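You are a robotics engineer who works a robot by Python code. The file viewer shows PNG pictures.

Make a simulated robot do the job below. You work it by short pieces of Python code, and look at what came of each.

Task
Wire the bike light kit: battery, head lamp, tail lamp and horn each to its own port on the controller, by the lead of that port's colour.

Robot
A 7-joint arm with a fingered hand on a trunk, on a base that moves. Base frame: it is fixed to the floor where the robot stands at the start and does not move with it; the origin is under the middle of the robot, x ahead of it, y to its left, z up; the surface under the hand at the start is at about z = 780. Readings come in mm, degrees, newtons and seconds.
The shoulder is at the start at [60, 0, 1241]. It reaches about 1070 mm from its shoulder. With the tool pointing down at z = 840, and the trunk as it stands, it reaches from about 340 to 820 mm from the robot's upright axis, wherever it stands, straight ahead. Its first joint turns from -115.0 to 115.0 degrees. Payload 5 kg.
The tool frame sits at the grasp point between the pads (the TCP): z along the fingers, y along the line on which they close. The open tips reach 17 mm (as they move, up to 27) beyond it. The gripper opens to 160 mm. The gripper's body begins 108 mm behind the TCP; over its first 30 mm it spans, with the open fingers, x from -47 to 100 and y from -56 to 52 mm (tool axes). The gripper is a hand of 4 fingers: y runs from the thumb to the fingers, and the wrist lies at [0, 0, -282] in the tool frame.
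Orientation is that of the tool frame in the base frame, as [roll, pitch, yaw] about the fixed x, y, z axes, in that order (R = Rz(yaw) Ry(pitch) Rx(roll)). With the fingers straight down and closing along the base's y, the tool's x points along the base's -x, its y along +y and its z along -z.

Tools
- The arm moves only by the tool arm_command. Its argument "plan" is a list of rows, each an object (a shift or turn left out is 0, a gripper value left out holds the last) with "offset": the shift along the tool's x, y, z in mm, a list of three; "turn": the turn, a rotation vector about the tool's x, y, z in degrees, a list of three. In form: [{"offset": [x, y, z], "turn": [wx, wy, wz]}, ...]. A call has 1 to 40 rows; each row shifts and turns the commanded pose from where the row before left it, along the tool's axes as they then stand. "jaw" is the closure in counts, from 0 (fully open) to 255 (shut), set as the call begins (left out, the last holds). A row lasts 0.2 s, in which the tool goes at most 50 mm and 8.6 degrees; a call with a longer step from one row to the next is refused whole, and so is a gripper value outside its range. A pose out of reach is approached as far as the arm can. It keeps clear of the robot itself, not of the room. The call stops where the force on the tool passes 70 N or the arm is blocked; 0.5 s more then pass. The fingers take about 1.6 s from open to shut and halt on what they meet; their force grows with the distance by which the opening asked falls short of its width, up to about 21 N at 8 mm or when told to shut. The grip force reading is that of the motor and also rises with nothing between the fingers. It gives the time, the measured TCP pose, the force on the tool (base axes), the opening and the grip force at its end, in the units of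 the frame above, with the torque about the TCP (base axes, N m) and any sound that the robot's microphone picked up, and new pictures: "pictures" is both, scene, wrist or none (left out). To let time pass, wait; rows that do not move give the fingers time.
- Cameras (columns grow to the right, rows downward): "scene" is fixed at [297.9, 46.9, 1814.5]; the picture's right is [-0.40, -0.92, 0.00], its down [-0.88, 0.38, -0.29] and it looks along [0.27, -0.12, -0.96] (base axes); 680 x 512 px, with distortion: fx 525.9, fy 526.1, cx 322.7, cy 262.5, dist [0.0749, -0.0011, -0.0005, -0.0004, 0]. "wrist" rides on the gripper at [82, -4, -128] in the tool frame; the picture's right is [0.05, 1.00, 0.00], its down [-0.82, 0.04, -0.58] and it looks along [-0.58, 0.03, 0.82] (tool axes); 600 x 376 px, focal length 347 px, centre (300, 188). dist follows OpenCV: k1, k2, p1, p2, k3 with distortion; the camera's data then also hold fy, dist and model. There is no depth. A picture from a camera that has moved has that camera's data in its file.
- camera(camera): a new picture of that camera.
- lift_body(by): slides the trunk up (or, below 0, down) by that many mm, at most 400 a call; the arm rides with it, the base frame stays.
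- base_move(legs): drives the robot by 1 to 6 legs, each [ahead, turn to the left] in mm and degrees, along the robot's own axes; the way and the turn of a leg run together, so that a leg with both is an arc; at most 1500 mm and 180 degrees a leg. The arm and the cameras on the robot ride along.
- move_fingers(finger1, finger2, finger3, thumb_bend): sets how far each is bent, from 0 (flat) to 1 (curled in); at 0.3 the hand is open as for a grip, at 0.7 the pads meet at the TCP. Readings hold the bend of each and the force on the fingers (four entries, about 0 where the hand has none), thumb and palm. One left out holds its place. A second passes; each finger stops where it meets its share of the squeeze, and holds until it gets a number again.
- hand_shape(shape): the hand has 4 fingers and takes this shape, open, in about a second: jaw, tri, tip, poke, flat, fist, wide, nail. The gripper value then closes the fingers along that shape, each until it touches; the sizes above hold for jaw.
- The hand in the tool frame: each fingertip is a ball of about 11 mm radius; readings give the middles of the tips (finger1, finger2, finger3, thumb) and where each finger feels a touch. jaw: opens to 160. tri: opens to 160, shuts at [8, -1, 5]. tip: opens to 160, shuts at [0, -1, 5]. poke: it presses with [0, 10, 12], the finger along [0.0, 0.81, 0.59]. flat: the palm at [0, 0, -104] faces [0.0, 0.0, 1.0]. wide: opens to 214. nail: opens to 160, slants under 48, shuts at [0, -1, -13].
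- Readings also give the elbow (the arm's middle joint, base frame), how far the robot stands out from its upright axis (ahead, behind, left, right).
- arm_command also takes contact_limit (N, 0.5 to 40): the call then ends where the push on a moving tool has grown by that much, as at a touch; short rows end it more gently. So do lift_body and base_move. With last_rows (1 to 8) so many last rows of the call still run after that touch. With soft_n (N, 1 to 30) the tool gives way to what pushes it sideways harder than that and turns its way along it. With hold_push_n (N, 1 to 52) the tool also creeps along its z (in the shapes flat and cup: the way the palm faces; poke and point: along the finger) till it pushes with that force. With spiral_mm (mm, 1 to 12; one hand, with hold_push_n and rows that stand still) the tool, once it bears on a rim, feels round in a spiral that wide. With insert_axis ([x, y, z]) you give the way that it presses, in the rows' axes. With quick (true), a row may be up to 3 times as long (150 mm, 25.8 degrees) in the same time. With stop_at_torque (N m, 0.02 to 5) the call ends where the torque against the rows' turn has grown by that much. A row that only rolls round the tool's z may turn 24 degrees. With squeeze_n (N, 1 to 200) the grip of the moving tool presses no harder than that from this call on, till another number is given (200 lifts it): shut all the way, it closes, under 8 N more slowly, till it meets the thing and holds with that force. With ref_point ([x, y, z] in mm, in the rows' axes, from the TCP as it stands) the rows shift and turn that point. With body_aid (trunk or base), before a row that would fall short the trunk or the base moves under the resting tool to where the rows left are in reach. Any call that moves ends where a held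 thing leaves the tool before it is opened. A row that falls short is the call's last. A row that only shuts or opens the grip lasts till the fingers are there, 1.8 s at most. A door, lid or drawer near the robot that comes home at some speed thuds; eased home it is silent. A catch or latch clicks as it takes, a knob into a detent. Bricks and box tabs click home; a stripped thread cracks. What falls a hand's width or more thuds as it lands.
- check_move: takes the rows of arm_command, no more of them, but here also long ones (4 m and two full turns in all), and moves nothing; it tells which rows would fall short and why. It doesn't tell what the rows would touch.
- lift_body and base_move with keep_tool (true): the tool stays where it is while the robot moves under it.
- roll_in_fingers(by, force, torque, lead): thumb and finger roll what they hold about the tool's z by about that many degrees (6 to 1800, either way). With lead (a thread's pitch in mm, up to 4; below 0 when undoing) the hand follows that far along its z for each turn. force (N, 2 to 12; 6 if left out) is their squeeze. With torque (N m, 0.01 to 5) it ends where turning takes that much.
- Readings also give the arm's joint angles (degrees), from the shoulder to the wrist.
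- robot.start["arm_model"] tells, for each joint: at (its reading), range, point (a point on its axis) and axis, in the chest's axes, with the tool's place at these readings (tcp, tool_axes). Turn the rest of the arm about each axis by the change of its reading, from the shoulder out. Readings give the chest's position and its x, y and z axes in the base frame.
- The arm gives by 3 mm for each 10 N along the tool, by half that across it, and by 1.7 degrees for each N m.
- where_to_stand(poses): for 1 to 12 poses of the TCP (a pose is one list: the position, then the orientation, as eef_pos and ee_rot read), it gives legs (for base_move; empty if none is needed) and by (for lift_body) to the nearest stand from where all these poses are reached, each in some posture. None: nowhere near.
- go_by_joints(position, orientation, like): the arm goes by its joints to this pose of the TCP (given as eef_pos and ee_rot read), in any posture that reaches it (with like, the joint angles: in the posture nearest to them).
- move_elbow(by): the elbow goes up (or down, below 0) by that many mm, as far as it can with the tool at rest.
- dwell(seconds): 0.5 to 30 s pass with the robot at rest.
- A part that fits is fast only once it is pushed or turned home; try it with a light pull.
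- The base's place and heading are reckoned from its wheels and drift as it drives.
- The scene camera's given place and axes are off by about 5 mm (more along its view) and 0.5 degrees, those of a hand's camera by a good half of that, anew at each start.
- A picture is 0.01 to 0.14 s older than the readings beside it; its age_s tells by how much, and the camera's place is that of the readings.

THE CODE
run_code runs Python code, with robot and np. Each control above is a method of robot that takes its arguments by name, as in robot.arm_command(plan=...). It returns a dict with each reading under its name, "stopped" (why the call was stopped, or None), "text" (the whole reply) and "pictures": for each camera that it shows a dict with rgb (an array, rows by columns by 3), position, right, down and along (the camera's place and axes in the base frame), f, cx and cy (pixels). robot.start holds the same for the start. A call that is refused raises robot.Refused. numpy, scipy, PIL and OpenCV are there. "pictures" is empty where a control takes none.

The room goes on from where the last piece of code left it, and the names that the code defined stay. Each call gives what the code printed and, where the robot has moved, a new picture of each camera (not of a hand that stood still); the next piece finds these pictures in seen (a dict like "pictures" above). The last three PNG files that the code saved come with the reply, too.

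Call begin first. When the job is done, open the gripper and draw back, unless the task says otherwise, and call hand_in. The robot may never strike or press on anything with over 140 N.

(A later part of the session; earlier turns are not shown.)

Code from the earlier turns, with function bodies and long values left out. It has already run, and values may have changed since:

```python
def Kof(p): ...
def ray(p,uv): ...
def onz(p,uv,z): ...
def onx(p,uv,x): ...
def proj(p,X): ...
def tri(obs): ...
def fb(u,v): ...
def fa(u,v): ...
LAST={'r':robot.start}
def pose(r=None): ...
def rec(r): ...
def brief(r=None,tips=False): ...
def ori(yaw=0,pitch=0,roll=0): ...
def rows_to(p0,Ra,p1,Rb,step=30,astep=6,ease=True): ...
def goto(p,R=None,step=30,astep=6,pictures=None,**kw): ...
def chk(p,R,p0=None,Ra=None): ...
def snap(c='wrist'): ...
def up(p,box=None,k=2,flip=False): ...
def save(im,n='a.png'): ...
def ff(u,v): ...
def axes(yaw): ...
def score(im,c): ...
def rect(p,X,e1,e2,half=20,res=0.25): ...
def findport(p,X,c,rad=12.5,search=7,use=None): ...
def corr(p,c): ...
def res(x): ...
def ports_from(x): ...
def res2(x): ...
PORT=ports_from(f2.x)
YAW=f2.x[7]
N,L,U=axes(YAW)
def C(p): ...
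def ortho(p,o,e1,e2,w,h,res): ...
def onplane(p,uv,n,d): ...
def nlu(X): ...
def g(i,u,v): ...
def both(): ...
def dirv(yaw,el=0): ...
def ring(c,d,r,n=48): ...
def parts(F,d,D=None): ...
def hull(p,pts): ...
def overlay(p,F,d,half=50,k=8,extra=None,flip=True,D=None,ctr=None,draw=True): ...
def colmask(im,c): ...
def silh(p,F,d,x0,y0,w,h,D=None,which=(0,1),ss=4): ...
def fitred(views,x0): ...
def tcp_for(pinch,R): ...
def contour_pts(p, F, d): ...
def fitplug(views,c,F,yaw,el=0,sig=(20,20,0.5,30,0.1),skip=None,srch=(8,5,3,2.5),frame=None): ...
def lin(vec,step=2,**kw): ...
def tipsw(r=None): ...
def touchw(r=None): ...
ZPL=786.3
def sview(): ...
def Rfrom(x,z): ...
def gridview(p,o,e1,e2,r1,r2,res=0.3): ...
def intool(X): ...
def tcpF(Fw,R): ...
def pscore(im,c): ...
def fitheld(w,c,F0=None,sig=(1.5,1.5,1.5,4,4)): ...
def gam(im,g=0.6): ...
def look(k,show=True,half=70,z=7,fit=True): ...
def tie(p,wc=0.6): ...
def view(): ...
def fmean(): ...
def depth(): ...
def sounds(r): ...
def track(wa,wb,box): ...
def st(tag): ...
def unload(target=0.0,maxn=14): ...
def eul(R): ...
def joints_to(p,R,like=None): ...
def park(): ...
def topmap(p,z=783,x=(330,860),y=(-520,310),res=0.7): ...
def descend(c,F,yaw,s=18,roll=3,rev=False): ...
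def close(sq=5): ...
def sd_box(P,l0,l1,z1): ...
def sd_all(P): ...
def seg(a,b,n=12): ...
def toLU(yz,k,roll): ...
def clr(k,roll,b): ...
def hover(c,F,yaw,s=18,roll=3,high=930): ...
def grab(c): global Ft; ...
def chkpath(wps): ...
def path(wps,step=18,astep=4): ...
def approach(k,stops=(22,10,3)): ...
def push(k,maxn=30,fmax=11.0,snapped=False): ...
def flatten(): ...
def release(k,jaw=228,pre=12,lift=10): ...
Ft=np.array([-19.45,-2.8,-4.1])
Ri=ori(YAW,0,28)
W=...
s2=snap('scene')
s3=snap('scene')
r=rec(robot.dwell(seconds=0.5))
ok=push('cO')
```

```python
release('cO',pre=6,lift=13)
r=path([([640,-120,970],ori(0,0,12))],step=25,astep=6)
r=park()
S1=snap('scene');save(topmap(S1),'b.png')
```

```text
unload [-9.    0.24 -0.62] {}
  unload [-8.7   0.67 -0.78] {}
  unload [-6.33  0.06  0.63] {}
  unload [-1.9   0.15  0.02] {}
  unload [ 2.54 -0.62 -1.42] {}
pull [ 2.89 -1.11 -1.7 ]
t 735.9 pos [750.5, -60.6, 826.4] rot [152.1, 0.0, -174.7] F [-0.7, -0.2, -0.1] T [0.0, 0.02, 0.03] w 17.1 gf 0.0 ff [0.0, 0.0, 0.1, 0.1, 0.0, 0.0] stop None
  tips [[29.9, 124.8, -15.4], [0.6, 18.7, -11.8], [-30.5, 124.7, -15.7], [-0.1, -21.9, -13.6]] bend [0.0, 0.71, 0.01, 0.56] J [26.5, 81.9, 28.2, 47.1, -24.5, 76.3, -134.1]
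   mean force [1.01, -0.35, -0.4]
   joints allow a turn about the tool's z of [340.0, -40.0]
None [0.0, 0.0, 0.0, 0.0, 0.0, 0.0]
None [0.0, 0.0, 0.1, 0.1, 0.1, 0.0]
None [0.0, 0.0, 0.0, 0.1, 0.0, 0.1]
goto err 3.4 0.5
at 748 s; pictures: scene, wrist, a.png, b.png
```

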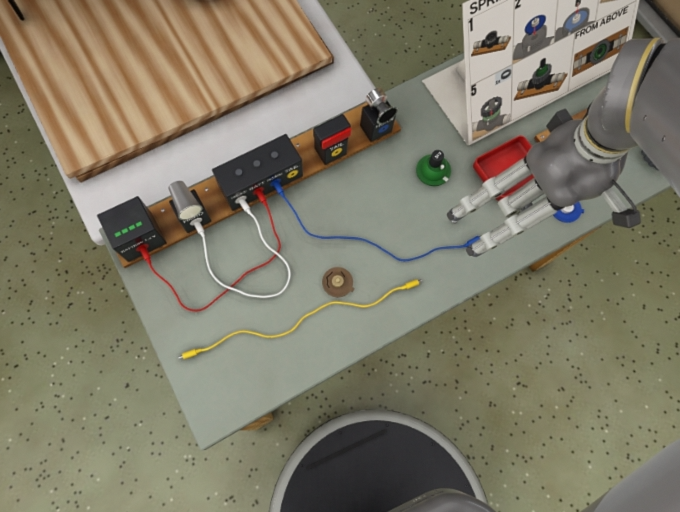

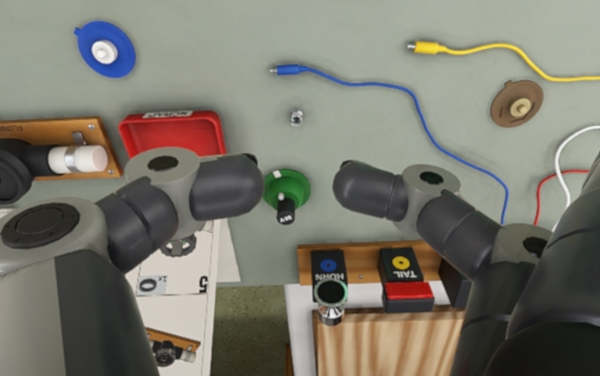

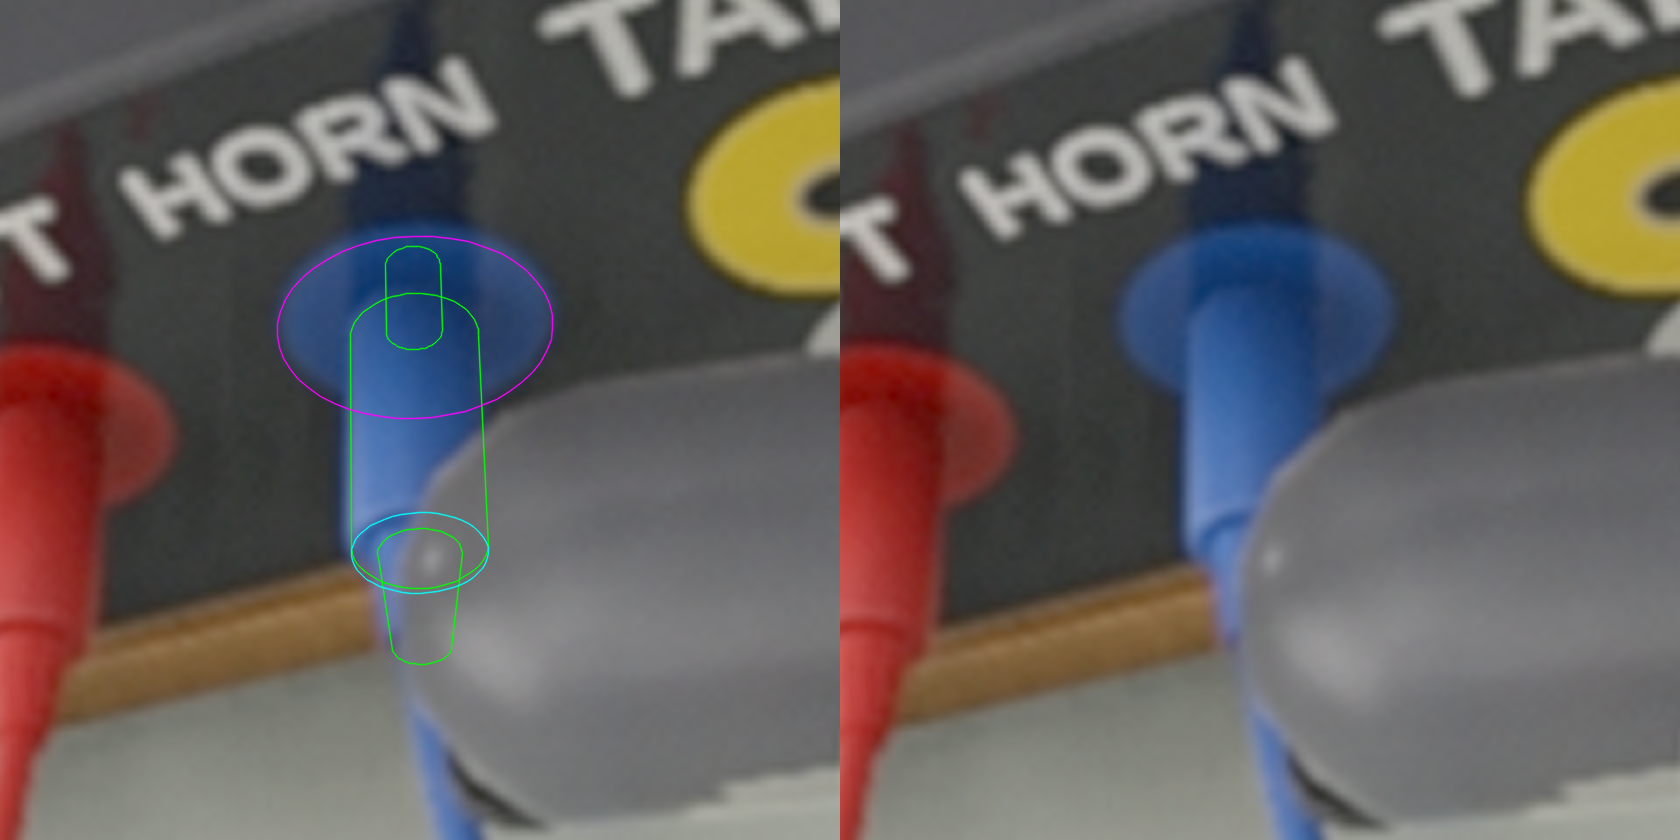

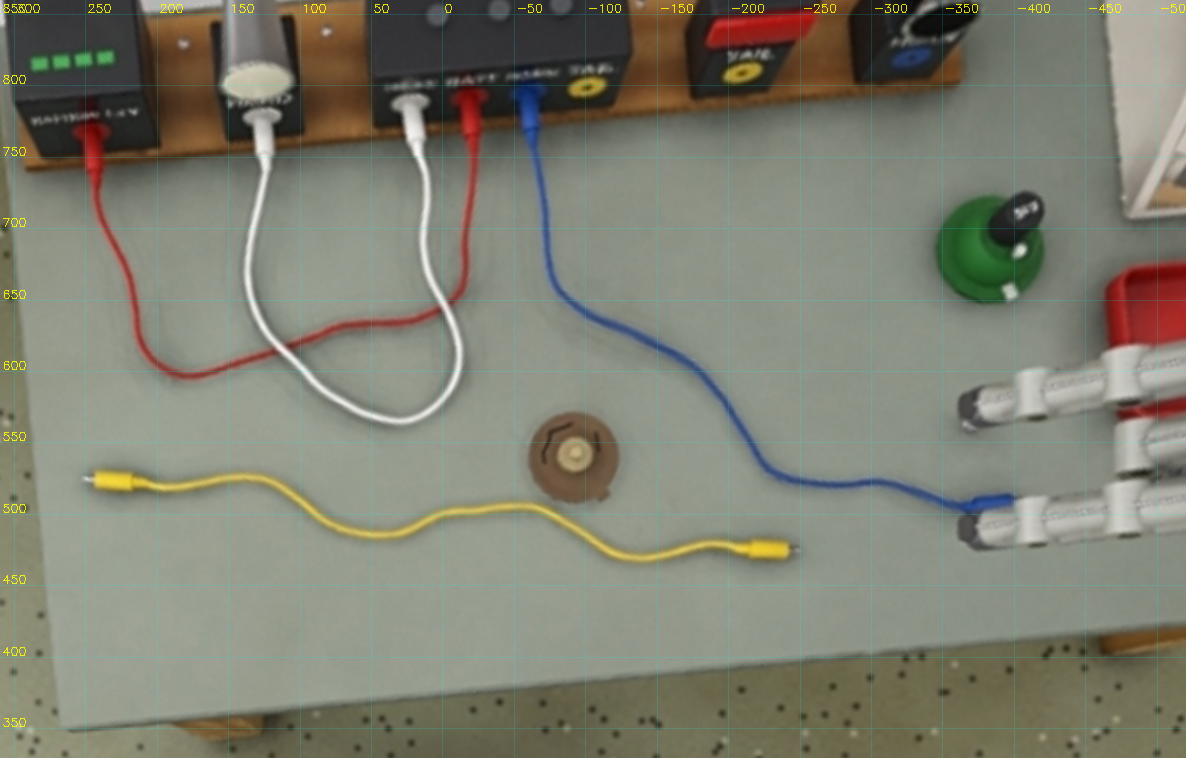

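```python
r=path([([470,-260,1000],ori(-60,0,2))],step=35,astep=7)
w,x=hover('y',[472,-248],-92,s=14,roll=4,high=900)
save(overlay(C(w),x[:3],dirv(x[3]),80,5),'b.png')
assert np.linalg.norm(x[:2]-[472,-248])<10
w,x=descend('y',x[:3].copy(),x[3],s=14,roll=4)
save(up(w,k=2,flip=True),'c.png')
assert LAST['r']['eef_pos'][2]<783
r=close(); r=lin([0,0,24],5); r=rec(robot.arm_command(plan=[{}]*5,squeeze_n=10)); r=rec(robot.move_fingers(finger1=0,finger3=0)); brief(r,True)
```

```text
every row is in reach
t 754.4 pos [473.8, -234.3, 824.0] rot [175.6, 0.1, 87.8] F [-0.1, 0.4, 0.1] T [-0.01, 0.02, 0.02] w 26.3 gf 0.1 ff [0.0, 0.1, 0.1, 0.0, 0.0, 0.0] stop None
  tips [[29.9, 124.8, -15.4], [-0.5, 23.7, -12.1], [-30.5, 124.7, -15.7], [-0.1, -25.7, -14.0]] bend [0.01, 0.69, 0.01, 0.53] J [31.1, 47.8, 0.5, 116.7, 4.9, 13.6, -40.1]
   joints allow a turn about the tool's z of [280.0, -190.0]
[ 470.25 -247.81  786.29  -92.03   -0.  ] {'n': 122, 'med': 0.14, 'grow': -0.04}
fit [ 470.25 -247.29  786.3   -92.6    -0.  ] {'n': 141, 'med': 0.19, 'grow': 0.52} corr [-0.01  0.07  0.  ]
t 758.6 pos [473.4, -233.5, 780.0] rot [176.0, -0.1, 87.7] F [0.0, 1.1, 2.0] T [0.0, 0.04, -0.02] w 27.0 gf 0.0 ff [0.0, 0.1, 0.1, 0.0, 1.7, 0.0] stop stopped in row 11: the force on the tool changed by as much as was asked; the commanded pose now lies on the row's line, as far along as the tool got
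   touch [None, None, None, [0.3, -27.1, -1.7]]
   joints allow a turn about the tool's z of [280.0, -190.0]
   stopped in row 11 the force on the tool changed by as much as was asked; the commanded pose now lies on the row's line, as far along as the tool got
[None, None, None, array([ 446.3, -232.1,  779.8])]
[ 470.59 -248.05  786.31  -92.74   -0.  ] {'n': 145, 'med': 0.24, 'grow': 0.45} F tool [-14.36  -2.29  -5.55]
t 762.4 pos [475.2, -233.7, 780.3] rot [175.4, -0.1, 87.9] F [0.8, -0.2, 4.3] T [-0.06, -0.37, -0.03] w 4.9 gf 5.2 ff [0.0, 3.8, 2.4, 0.1, 4.0, 0.0] stop None
   mean force [0.9, 0.13, 4.17]
   touch [None, [0.1, 3.6, -7.4], [-30.7, 102.1, 8.0], [-0.1, -8.5, -9.4]]
   joints allow a turn about the tool's z of [280.0, -200.0]
t 765.8 pos [474.2, -232.6, 801.5] rot [176.0, 0.0, 87.7] F [0.3, -0.4, -0.8] T [0.01, 0.03, -0.01] w 105.7 gf 8.3 ff [0.0, 8.6, 0.0, 0.0, 8.5, 0.0] stop None
  tips [[30.2, 99.1, 3.2], [-0.2, 9.9, -10.3], [-30.0, 110.9, -4.1], [0.0, -18.0, -14.4]] bend [0.22, 0.74, 0.14, 0.59] J [31.1, 50.9, 0.6, 115.1, 4.9, 12.4, -39.4]
   mean force [0.09, -0.02, -0.33]
   touch [None, [-1.1, 3.0, -3.2], None, [-2.2, -8.1, -2.0]]
at 766 s; pictures: scene, wrist, b.png, c.png
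```

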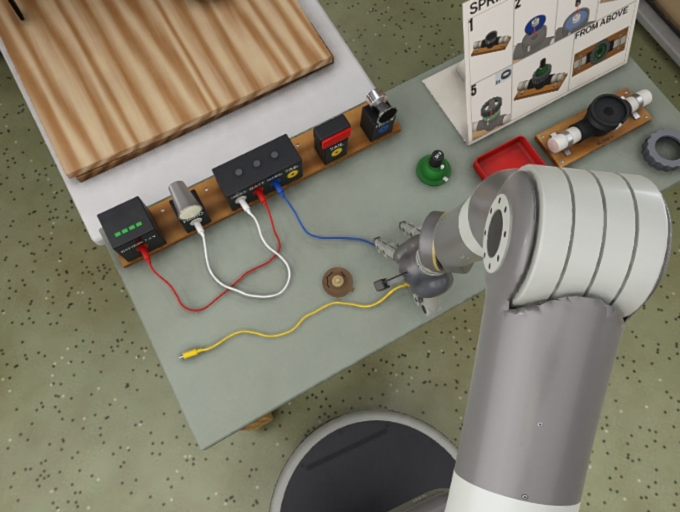

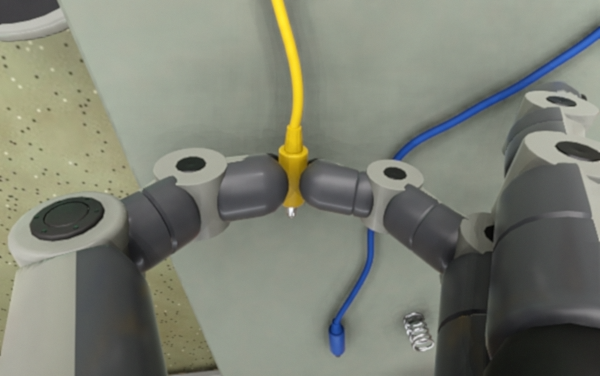

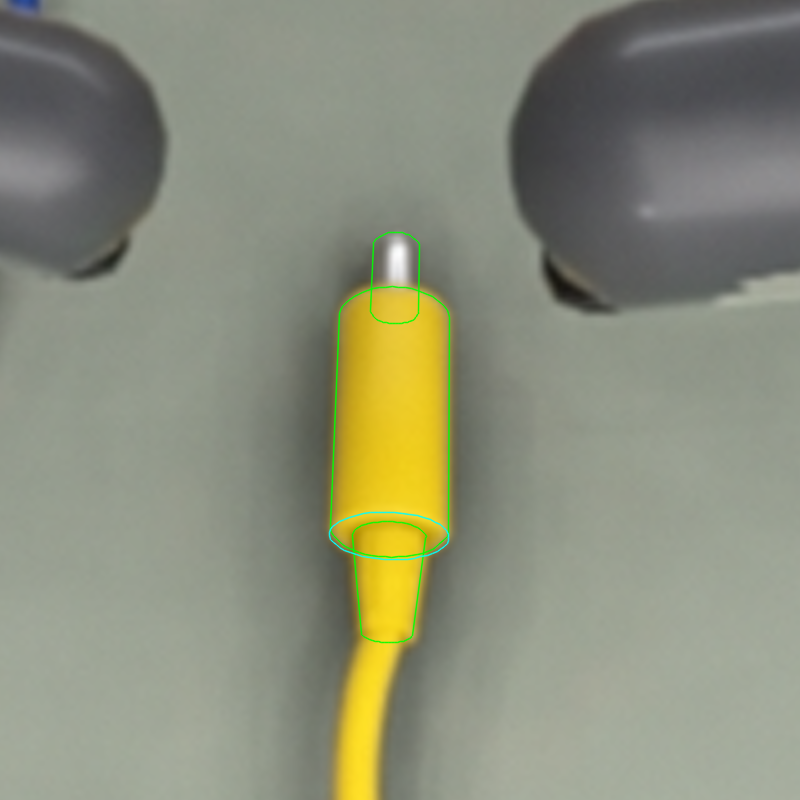

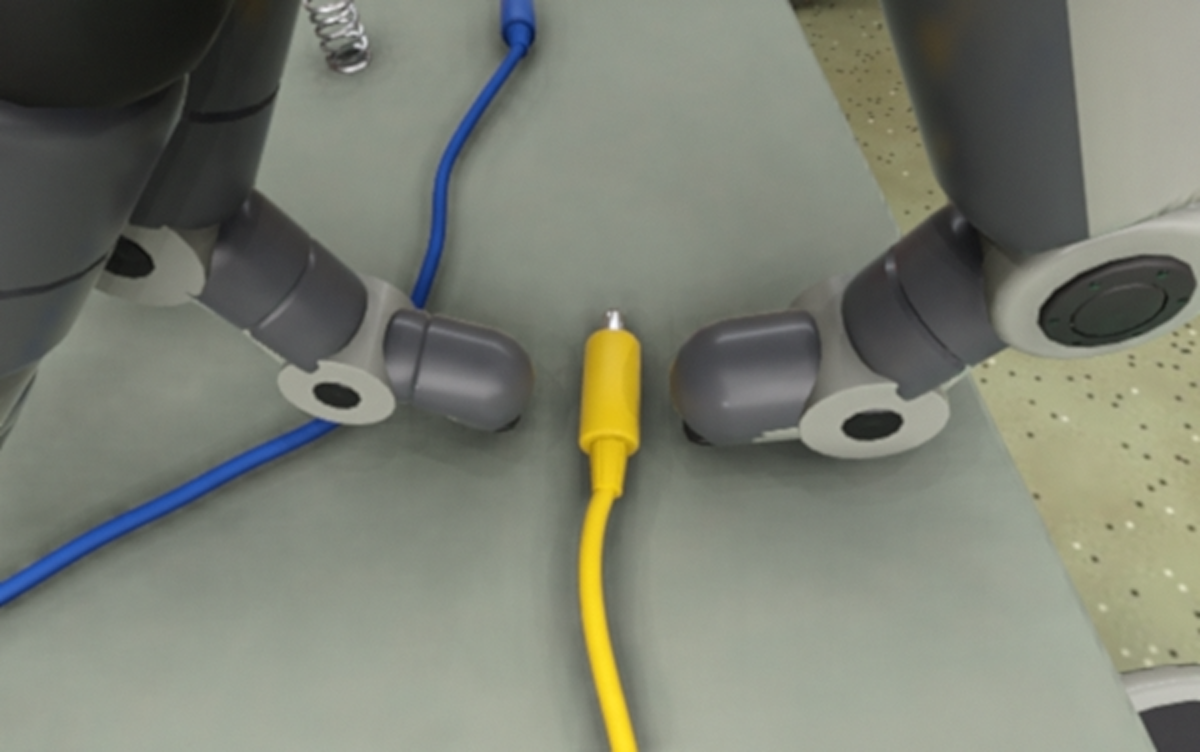

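```python
import inspect
s=snap('scene'); w=snap('wrist')
```

```text
at 766 s; pictures: none, as the robot has not moved
```

```python
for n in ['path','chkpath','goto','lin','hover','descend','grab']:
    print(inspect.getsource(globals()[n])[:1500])
save(up(s,k=2),'s.png'); save(up(w,k=2),'w.png'); save(topmap(s),'t.png')
```

```text
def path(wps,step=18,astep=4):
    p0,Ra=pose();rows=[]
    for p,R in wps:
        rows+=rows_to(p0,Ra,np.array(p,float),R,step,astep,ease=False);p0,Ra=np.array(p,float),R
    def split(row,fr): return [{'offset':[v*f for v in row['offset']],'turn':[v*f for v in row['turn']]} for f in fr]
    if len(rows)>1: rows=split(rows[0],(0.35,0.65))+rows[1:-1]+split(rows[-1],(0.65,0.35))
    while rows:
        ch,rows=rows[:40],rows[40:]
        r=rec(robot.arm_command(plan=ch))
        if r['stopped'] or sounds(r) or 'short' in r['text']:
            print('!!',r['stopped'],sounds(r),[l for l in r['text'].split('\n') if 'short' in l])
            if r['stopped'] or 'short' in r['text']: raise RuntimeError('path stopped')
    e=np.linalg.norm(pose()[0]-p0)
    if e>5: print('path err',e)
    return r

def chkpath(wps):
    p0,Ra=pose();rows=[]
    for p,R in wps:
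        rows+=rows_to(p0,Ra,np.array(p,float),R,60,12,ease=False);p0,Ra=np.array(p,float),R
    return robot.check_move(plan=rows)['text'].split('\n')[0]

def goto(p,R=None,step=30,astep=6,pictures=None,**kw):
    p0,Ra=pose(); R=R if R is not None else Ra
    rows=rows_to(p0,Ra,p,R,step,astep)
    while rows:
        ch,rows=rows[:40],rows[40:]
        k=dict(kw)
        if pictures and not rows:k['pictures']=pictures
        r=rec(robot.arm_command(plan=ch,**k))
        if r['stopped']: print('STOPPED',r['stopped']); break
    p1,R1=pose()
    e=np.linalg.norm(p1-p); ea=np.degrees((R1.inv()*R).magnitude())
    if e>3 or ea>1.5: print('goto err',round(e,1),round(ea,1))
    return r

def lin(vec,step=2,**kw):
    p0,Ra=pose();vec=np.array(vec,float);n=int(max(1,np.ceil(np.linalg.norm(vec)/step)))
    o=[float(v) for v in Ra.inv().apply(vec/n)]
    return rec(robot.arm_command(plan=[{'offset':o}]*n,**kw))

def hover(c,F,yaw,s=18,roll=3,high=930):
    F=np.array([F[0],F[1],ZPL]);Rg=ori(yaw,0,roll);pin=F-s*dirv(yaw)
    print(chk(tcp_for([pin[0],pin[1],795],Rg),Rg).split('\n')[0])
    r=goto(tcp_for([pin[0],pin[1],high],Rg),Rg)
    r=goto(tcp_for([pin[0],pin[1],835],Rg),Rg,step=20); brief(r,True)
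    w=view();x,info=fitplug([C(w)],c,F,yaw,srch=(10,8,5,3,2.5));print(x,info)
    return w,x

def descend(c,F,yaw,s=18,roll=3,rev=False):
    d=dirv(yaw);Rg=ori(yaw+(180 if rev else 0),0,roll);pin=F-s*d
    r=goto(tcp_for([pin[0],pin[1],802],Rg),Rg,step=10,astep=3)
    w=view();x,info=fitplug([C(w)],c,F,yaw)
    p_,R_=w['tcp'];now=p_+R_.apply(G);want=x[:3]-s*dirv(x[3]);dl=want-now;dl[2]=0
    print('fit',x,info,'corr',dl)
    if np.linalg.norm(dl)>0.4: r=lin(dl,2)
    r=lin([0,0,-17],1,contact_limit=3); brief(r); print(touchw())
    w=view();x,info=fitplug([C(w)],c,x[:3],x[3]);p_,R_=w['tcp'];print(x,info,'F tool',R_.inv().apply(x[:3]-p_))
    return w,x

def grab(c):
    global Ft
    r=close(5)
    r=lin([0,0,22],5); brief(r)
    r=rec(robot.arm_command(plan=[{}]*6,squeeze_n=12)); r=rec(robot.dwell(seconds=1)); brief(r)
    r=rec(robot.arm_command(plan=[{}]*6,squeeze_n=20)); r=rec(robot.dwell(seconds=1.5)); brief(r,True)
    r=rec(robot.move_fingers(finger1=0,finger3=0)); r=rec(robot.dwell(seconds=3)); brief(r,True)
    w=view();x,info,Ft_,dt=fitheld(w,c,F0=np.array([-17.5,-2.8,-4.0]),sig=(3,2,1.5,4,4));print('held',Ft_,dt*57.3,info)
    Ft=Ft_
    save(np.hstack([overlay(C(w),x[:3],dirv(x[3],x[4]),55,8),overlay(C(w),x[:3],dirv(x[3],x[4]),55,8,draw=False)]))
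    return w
at 766 s; pictures: s.png, w.png, t.png
```

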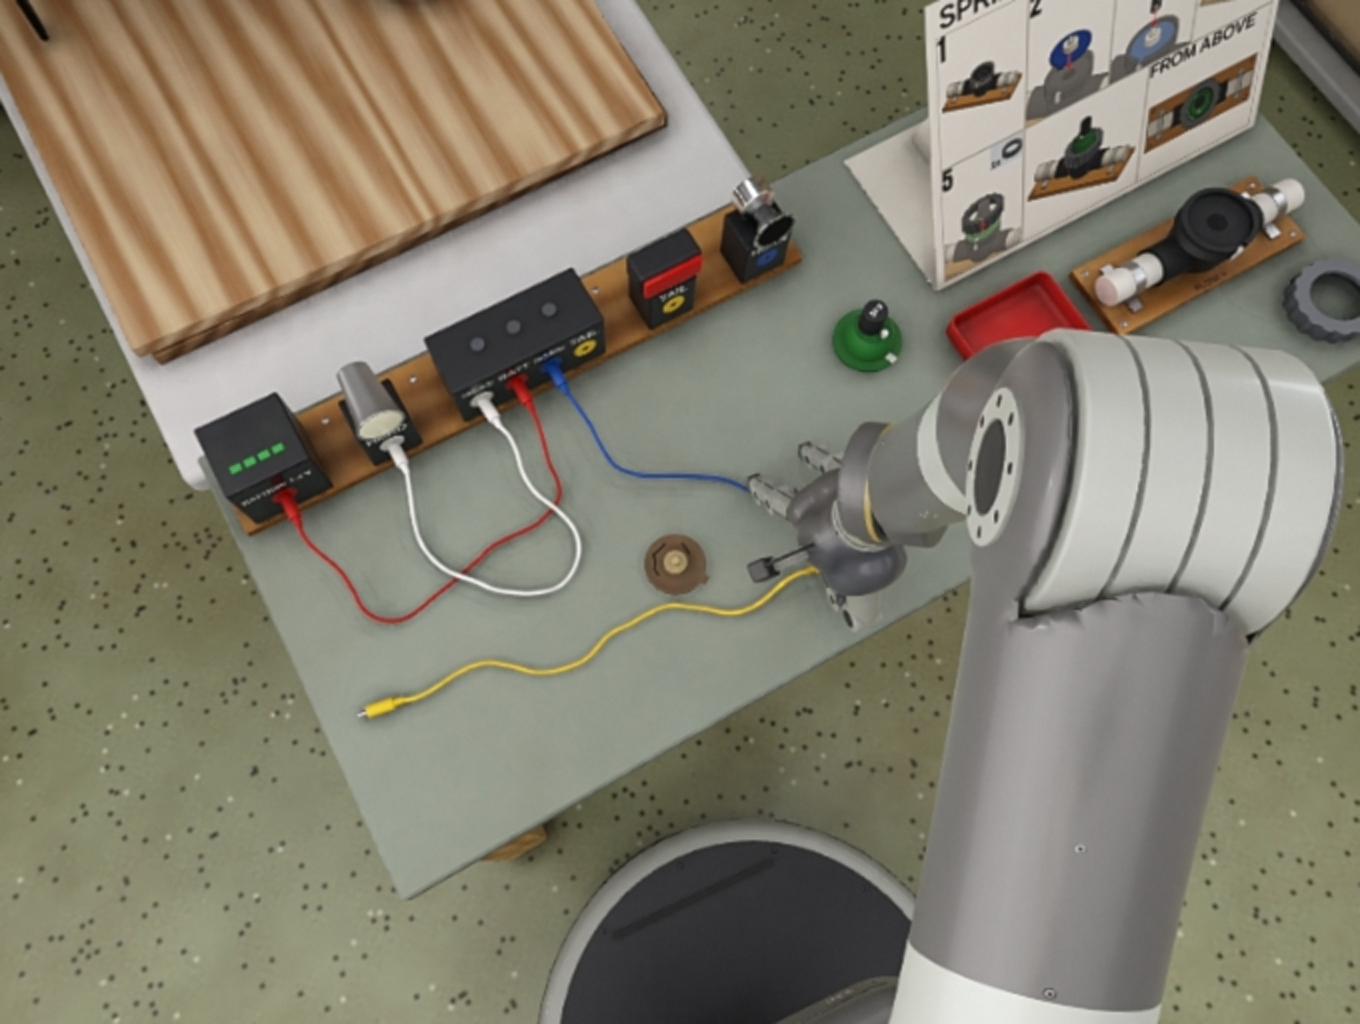

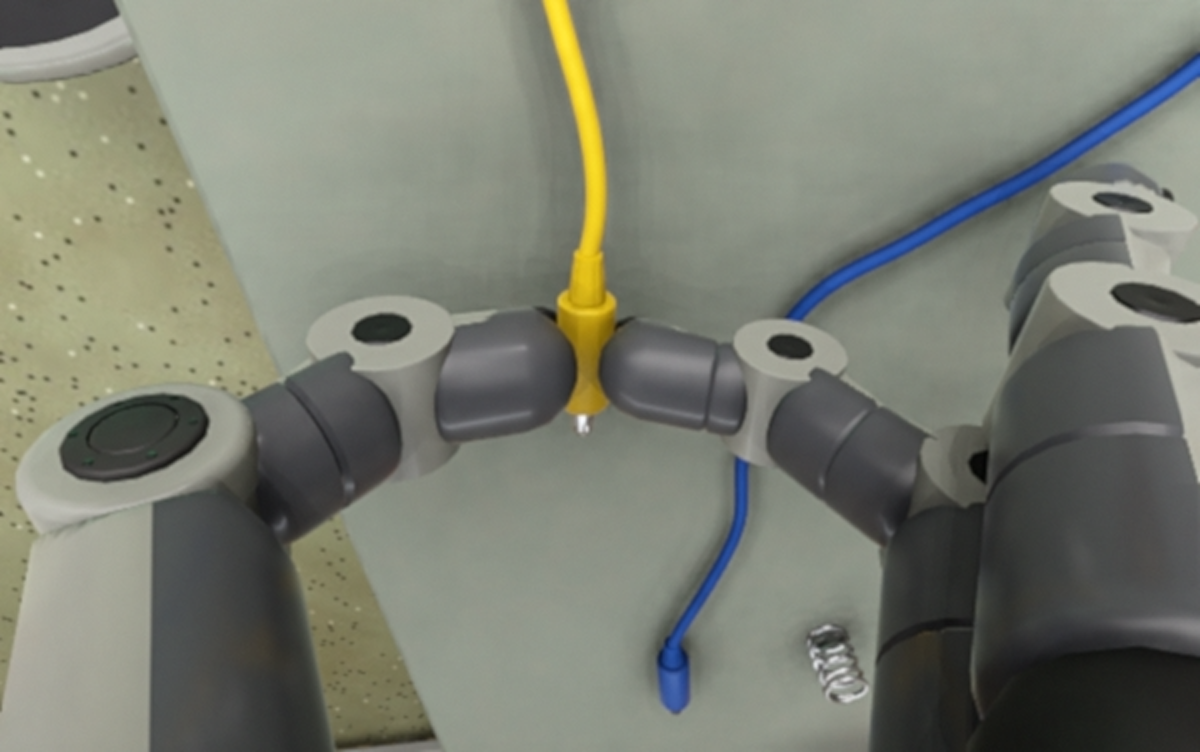

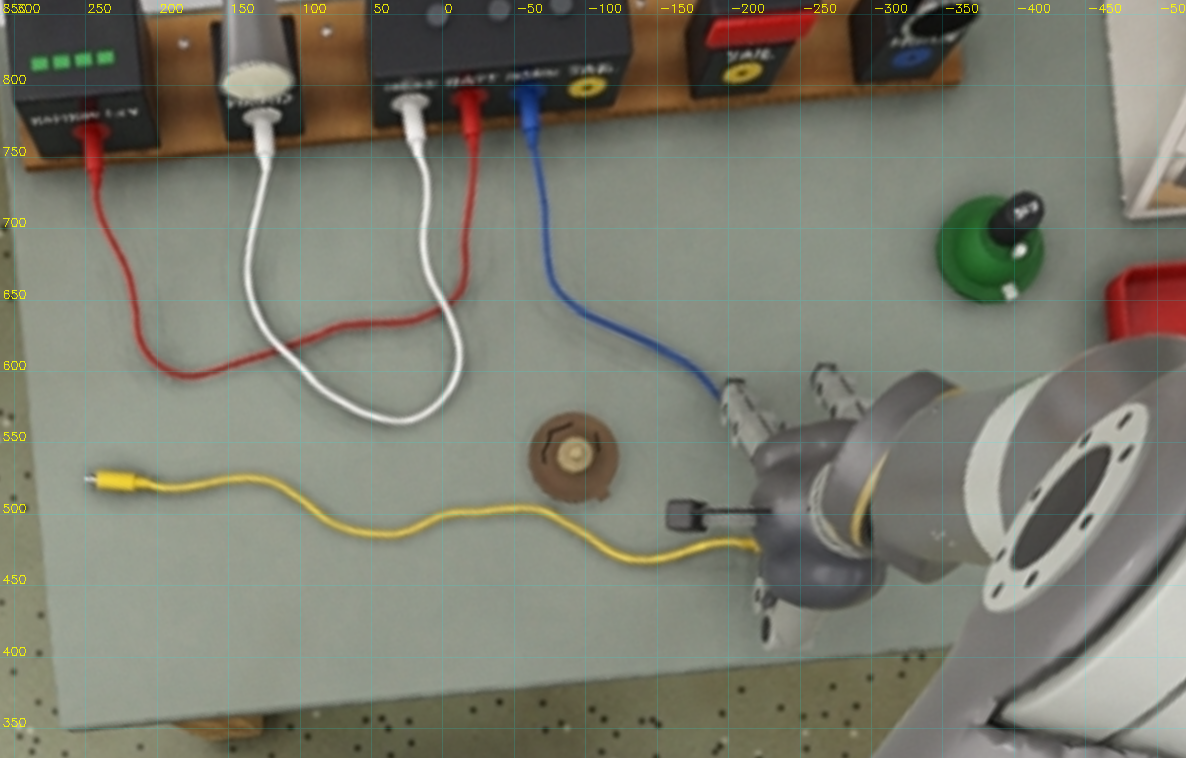

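```python
brief(LAST['r'],True); print(np.round(tipsw(),1)); print(Ft)
r=lin([0,0,12],4)
flatten(); print(np.round(tipsw(),1))
for roll in (4,8):
    Rg=ori(-95,0,roll); p=tcpF([450,-335,815],Rg); print(roll,np.round(p,1),np.round(p+Rg.apply(np.array(LAST['r']['fingertips'])),1))
```

```text
t 765.8 pos [474.2, -232.6, 801.5] rot [176.0, 0.0, 87.7] F [0.3, -0.4, -0.8] T [0.01, 0.03, -0.01] w 105.7 gf 8.3 ff [0.0, 8.6, 0.0, 0.0, 8.5, 0.0] stop None
  tips [[30.2, 99.1, 3.2], [-0.2, 9.9, -10.3], [-30.0, 110.9, -4.1], [0.0, -18.0, -14.4]] bend [0.22, 0.74, 0.14, 0.59] J [31.1, 50.9, 0.6, 115.1, 4.9, 12.4, -39.4]
   mean force [0.09, -0.02, -0.33]
   touch [None, [-1.1, 3.0, -3.2], None, [-2.2, -8.1, -2.0]]
[[ 574.4 -206.4  805.2]
 [ 483.3 -233.2  812.5]
 [ 583.3 -267.   813.3]
 [ 455.3 -231.8  814.6]]
[-19.45  -2.8   -4.1 ]
bend [0.17, 0.74, 0.04, 0.59] [0.0, 8.7, 0.1, 0.1, 8.5, 0.0]
[[ 580.8 -208.6  818.8]
 [ 484.  -234.   823.5]
 [ 595.  -267.7  836.1]
 [ 456.  -232.6  825.6]]
4 [ 454.8 -315.9  811.1] [[ 561.7 -296.1  817.4]
 [ 463.9 -316.9  822.1]
 [ 573.1 -355.9  834.7]
 [ 435.9 -314.2  824.2]]
8 [ 455.  -315.9  811.3] [[ 561.3 -296.1  825. ]
 [ 463.3 -316.8  822.9]
 [ 571.4 -355.7  843.4]
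 [ 435.3 -314.2  823.1]]
at 770 s; pictures: scene, wrist
```

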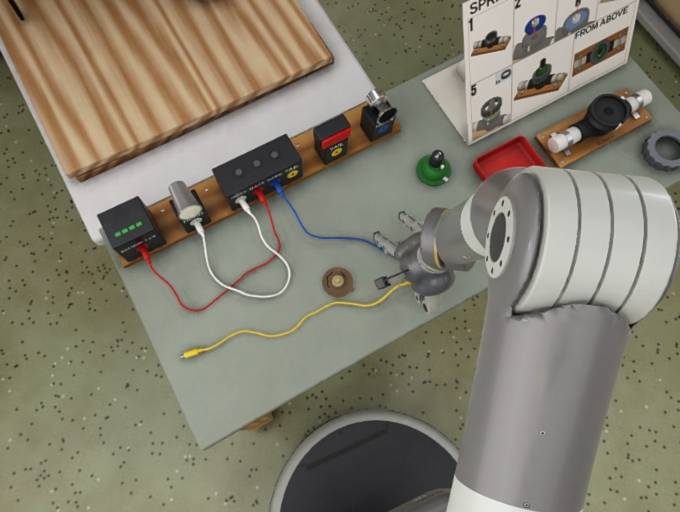

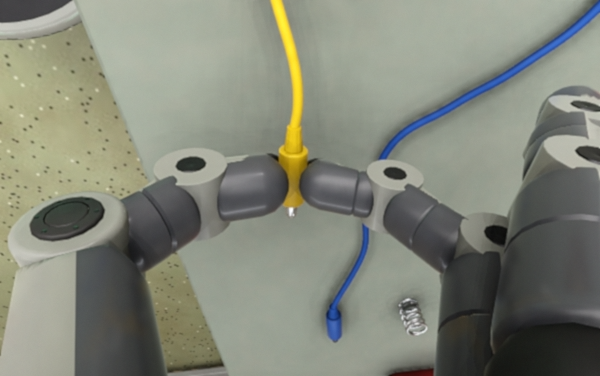

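```python
Rg=ori(-91,0,6)
r=path([(tcpF([458,-285,816],Rg),Rg),(tcpF([452,-325,814],Rg),Rg)],step=8); brief(r)
Rg=ori(-91,0,4); r=goto(tcpF([452,-325,803],Rg),Rg,step=4)
r=lin([0,0,-20],1.5,contact_limit=2); brief(r,True); print(np.round(tipsw(),1))
r=rec(robot.arm_command(plan=[{}]*5,jaw=212)); brief(r,True)
r=lin([0,0,50],10)
w=view();x,info=fitplug([C(w)],'y',np.array([452,-325,ZPL]),-91,srch=(10,8,5,3,2.5));print(x,info); YELR=x
save(overlay(C(w),x[:3],dirv(x[3],x[4]),55,8),'a.png')
r=lin([0,0,80],20)
save(topmap(snap('scene')),'t.png')
```

```text
t 772.6 pos [455.5, -306.9, 811.9] rot [174.1, 0.1, 89.3] F [0.1, 1.5, -0.3] T [-0.01, -0.01, -0.01] w 111.3 gf 8.7 ff [0.1, 8.6, 0.0, 0.0, 8.6, 0.0] stop None
   touch [None, [-0.9, 2.5, -3.7], None, [-1.7, -8.3, -1.5]]
   joints allow a turn about the tool's z of [290.0, -180.0]
t 777.4 pos [453.2, -305.4, 782.9] rot [176.1, -0.2, 88.8] F [0.8, 0.3, 0.7] T [0.05, -0.04, -0.03] w 111.2 gf 8.9 ff [0.5, 9.2, 0.0, 0.0, 8.7, 0.0] stop stopped in row 14: the force on the tool changed by as much as was asked; the commanded pose now lies on the row's line, as far along as the tool got
  tips [[28.9, 106.2, -0.1], [0.8, 9.8, -10.8], [-29.5, 122.7, -15.1], [0.6, -15.7, -13.6]] bend [0.16, 0.74, 0.04, 0.59] J [41.1, 55.0, 2.2, 109.4, 0.3, 14.7, -46.1]
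   touch [[29.9, 105.0, 9.9], [0.4, 2.6, -4.6], None, [0.1, -8.8, -4.3]]
   joints allow a turn about the tool's z of [290.0, -180.0]
   stopped in row 14 the force on the tool changed by as much as was asked; the commanded pose now lies on the row's line, as far along as the tool got
[[ 559.7 -278.8  790.3]
 [ 462.3 -304.8  794.3]
 [ 573.9 -337.5  806.2]
 [ 436.6 -304.5  795.4]]
t 779.6 pos [453.2, -305.4, 782.8] rot [176.1, -0.2, 88.8] F [0.6, -0.7, 0.6] T [0.04, 0.03, -0.01] w 27.0 gf 0.0 ff [0.0, 0.1, 0.0, 0.0, 0.1, 0.0] stop None
  tips [[30.2, 124.4, -15.3], [0.2, 24.8, -11.4], [-30.1, 124.8, -14.8], [0.5, -26.9, -13.3]] bend [0.02, 0.68, 0.01, 0.53] J [40.9, 55.0, 2.0, 109.4, 0.2, 14.7, -46.1]
   mean force [-0.17, 0.0, 0.35]
   joints allow a turn about the tool's z of [290.0, -180.0]
numpy/_core/fromnumeric.py:3860: RuntimeWarning: Mean of empty slice.
  return _methods._mean(a, axis=axis, dtype=dtype,
numpy/_core/_methods.py:144: RuntimeWarning: invalid value encountered in scalar divide
  ret = ret.dtype.type(ret / rcount)
[ 452.  -325.   786.3  -91.     0. ] {'n': 0, 'med': nan, 'grow': 0.0}
at 782 s; pictures: scene, wrist, a.png, t.png
```

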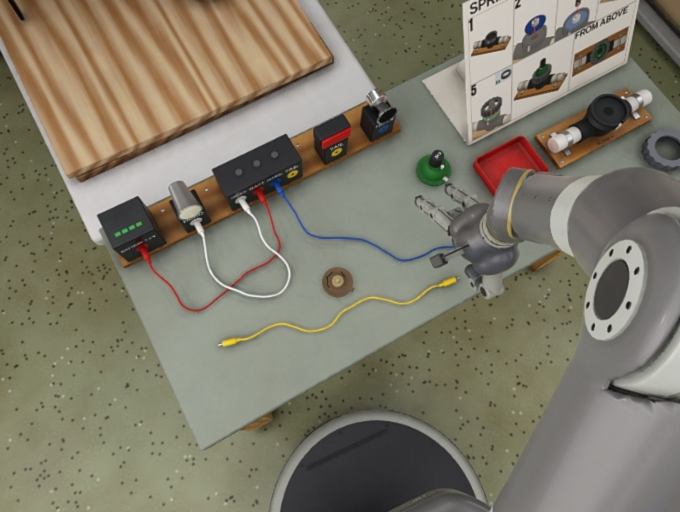

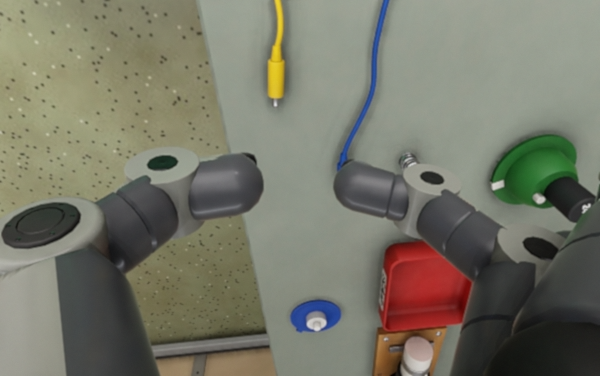

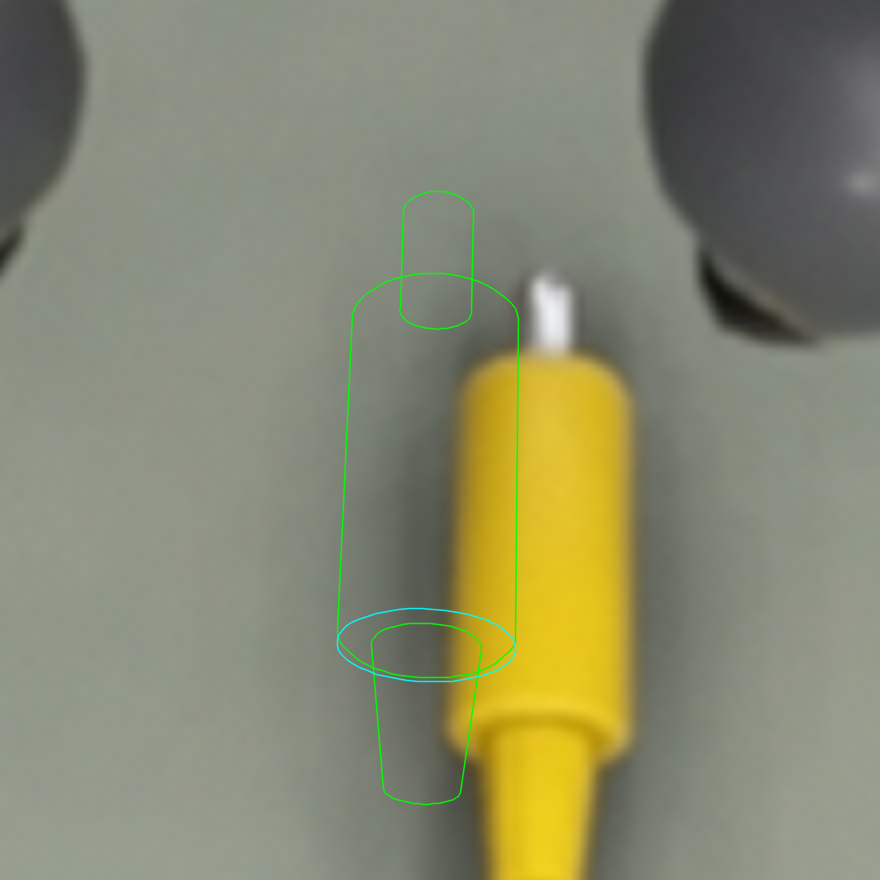

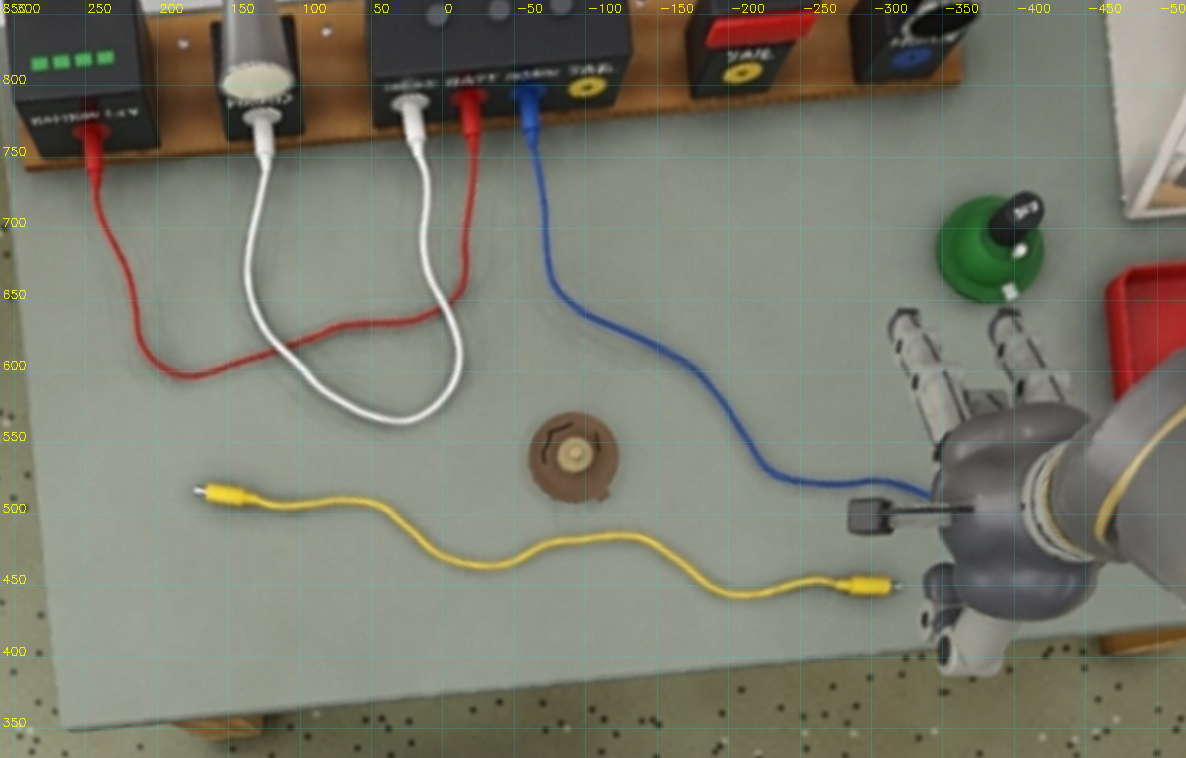

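```python
w=view();x,info=fitplug([C(w)],'y',np.array([445,-319,ZPL]),-91,srch=(8,5,3,2.5));print(x,info); YELR=x
W=[([470,-250,950],ori(-70,0,0)),([520,-60,950],ori(10,0,0)),([510,138,920],ori(83,0,3))]
print(chkpath(W)); r=path(W,step=25,astep=6); brief(r,True)
w,x=hover('y',[512,157],83,high=900)
save(overlay(C(w),x[:3],dirv(x[3],x[4]),55,8),'a.png')
```

```text
[ 445.3  -319.01  786.3   -91.84   -0.  ] {'n': 90, 'med': 0.11, 'grow': -0.11}
every row is in reach
t 789.1 pos [512.9, 136.8, 920.1] rot [176.8, -0.2, -97.2] F [-0.3, -0.4, 0.3] T [0.02, 0.01, 0.02] w 27.0 gf 0.1 ff [0.0, 0.0, 0.0, 0.0, 0.0, 0.0] stop None
  tips [[30.2, 124.4, -15.3], [0.2, 24.8, -11.4], [-30.1, 124.8, -14.8], [0.5, -26.9, -13.3]] bend [0.02, 0.68, 0.01, 0.53] J [14.1, 43.6, 36.4, 114.6, -51.0, 44.5, -136.1]
   joints allow a turn about the tool's z of [360.0, -40.0]
every row is in reach
t 791.7 pos [506.0, 141.1, 823.5] rot [177.1, 0.1, -97.2] F [-0.5, 0.3, 0.0] T [-0.01, 0.0, -0.01] w 27.0 gf 0.1 ff [0.0, 0.0, 0.0, 0.1, 0.0, 0.0] stop None
  tips [[30.2, 124.4, -15.3], [0.2, 24.8, -11.4], [-30.1, 124.8, -14.8], [0.5, -26.9, -13.3]] bend [0.02, 0.68, 0.01, 0.53] J [7.2, 53.8, 27.7, 112.6, -57.1, 33.3, -125.4]
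   joints allow a turn about the tool's z of [360.0, -50.0]
[511.54 158.91 786.29  81.39  -0.  ] {'n': 118, 'med': 0.15, 'grow': 0.05}
at 792 s; pictures: scene, wrist, a.png
```

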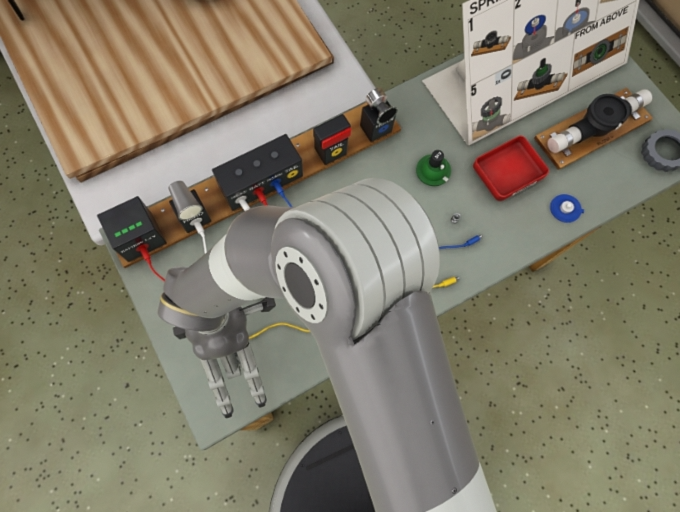

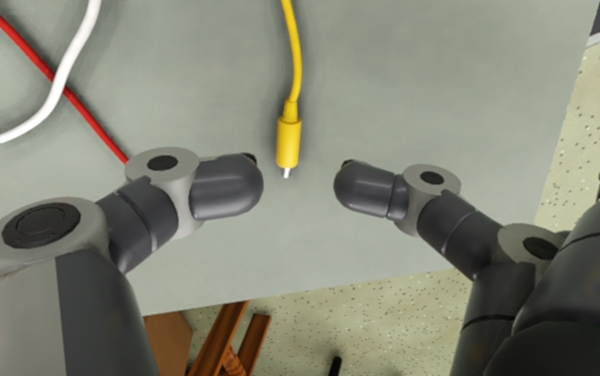

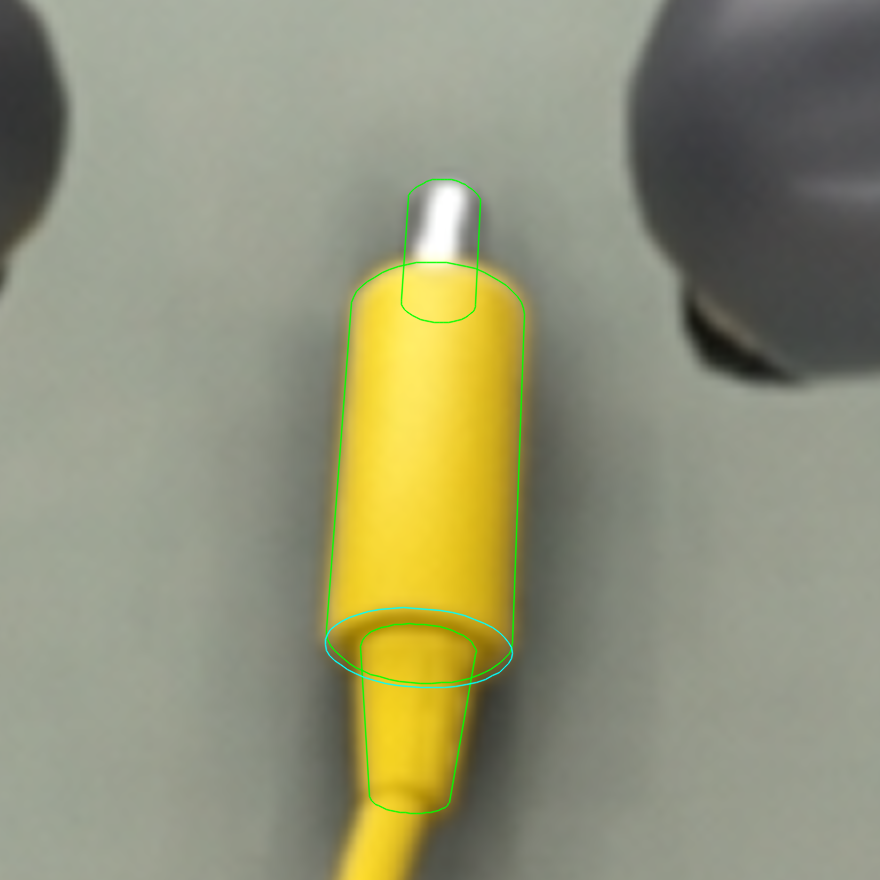

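```python
w,x=descend('y',x[:3].copy(),x[3],s=19)
save(overlay(C(w),x[:3],dirv(x[3],x[4]),55,8),'a.png')
```

```text
fit [512.59 158.74 786.28  81.72  -0.  ] {'n': 137, 'med': 0.24, 'grow': 0.05} corr [-0.09  0.19  0.  ]
t 796.0 pos [506.9, 138.5, 779.2] rot [177.0, 0.0, -98.7] F [0.9, -0.7, 1.7] T [0.0, -0.03, -0.06] w 27.0 gf 0.1 ff [0.0, 0.1, 0.0, 0.0, 1.2, 0.0] stop stopped in row 12: the force on the tool changed by as much as was asked; the commanded pose now lies on the row's line, as far along as the tool got
   touch [None, None, None, [0.5, -26.2, -1.9]]
   joints allow a turn about the tool's z of [360.0, -60.0]
   stopped in row 12 the force on the tool changed by as much as was asked; the commanded pose now lies on the row's line, as far along as the tool got
[None, None, None, array([532.8, 134. , 779.7])]
[511.57 159.33 786.29  81.27  -0.  ] {'n': 141, 'med': 0.29, 'grow': -0.04} F tool [-19.71  -0.96  -6.4 ]
at 796 s; pictures: scene, wrist, a.png
```

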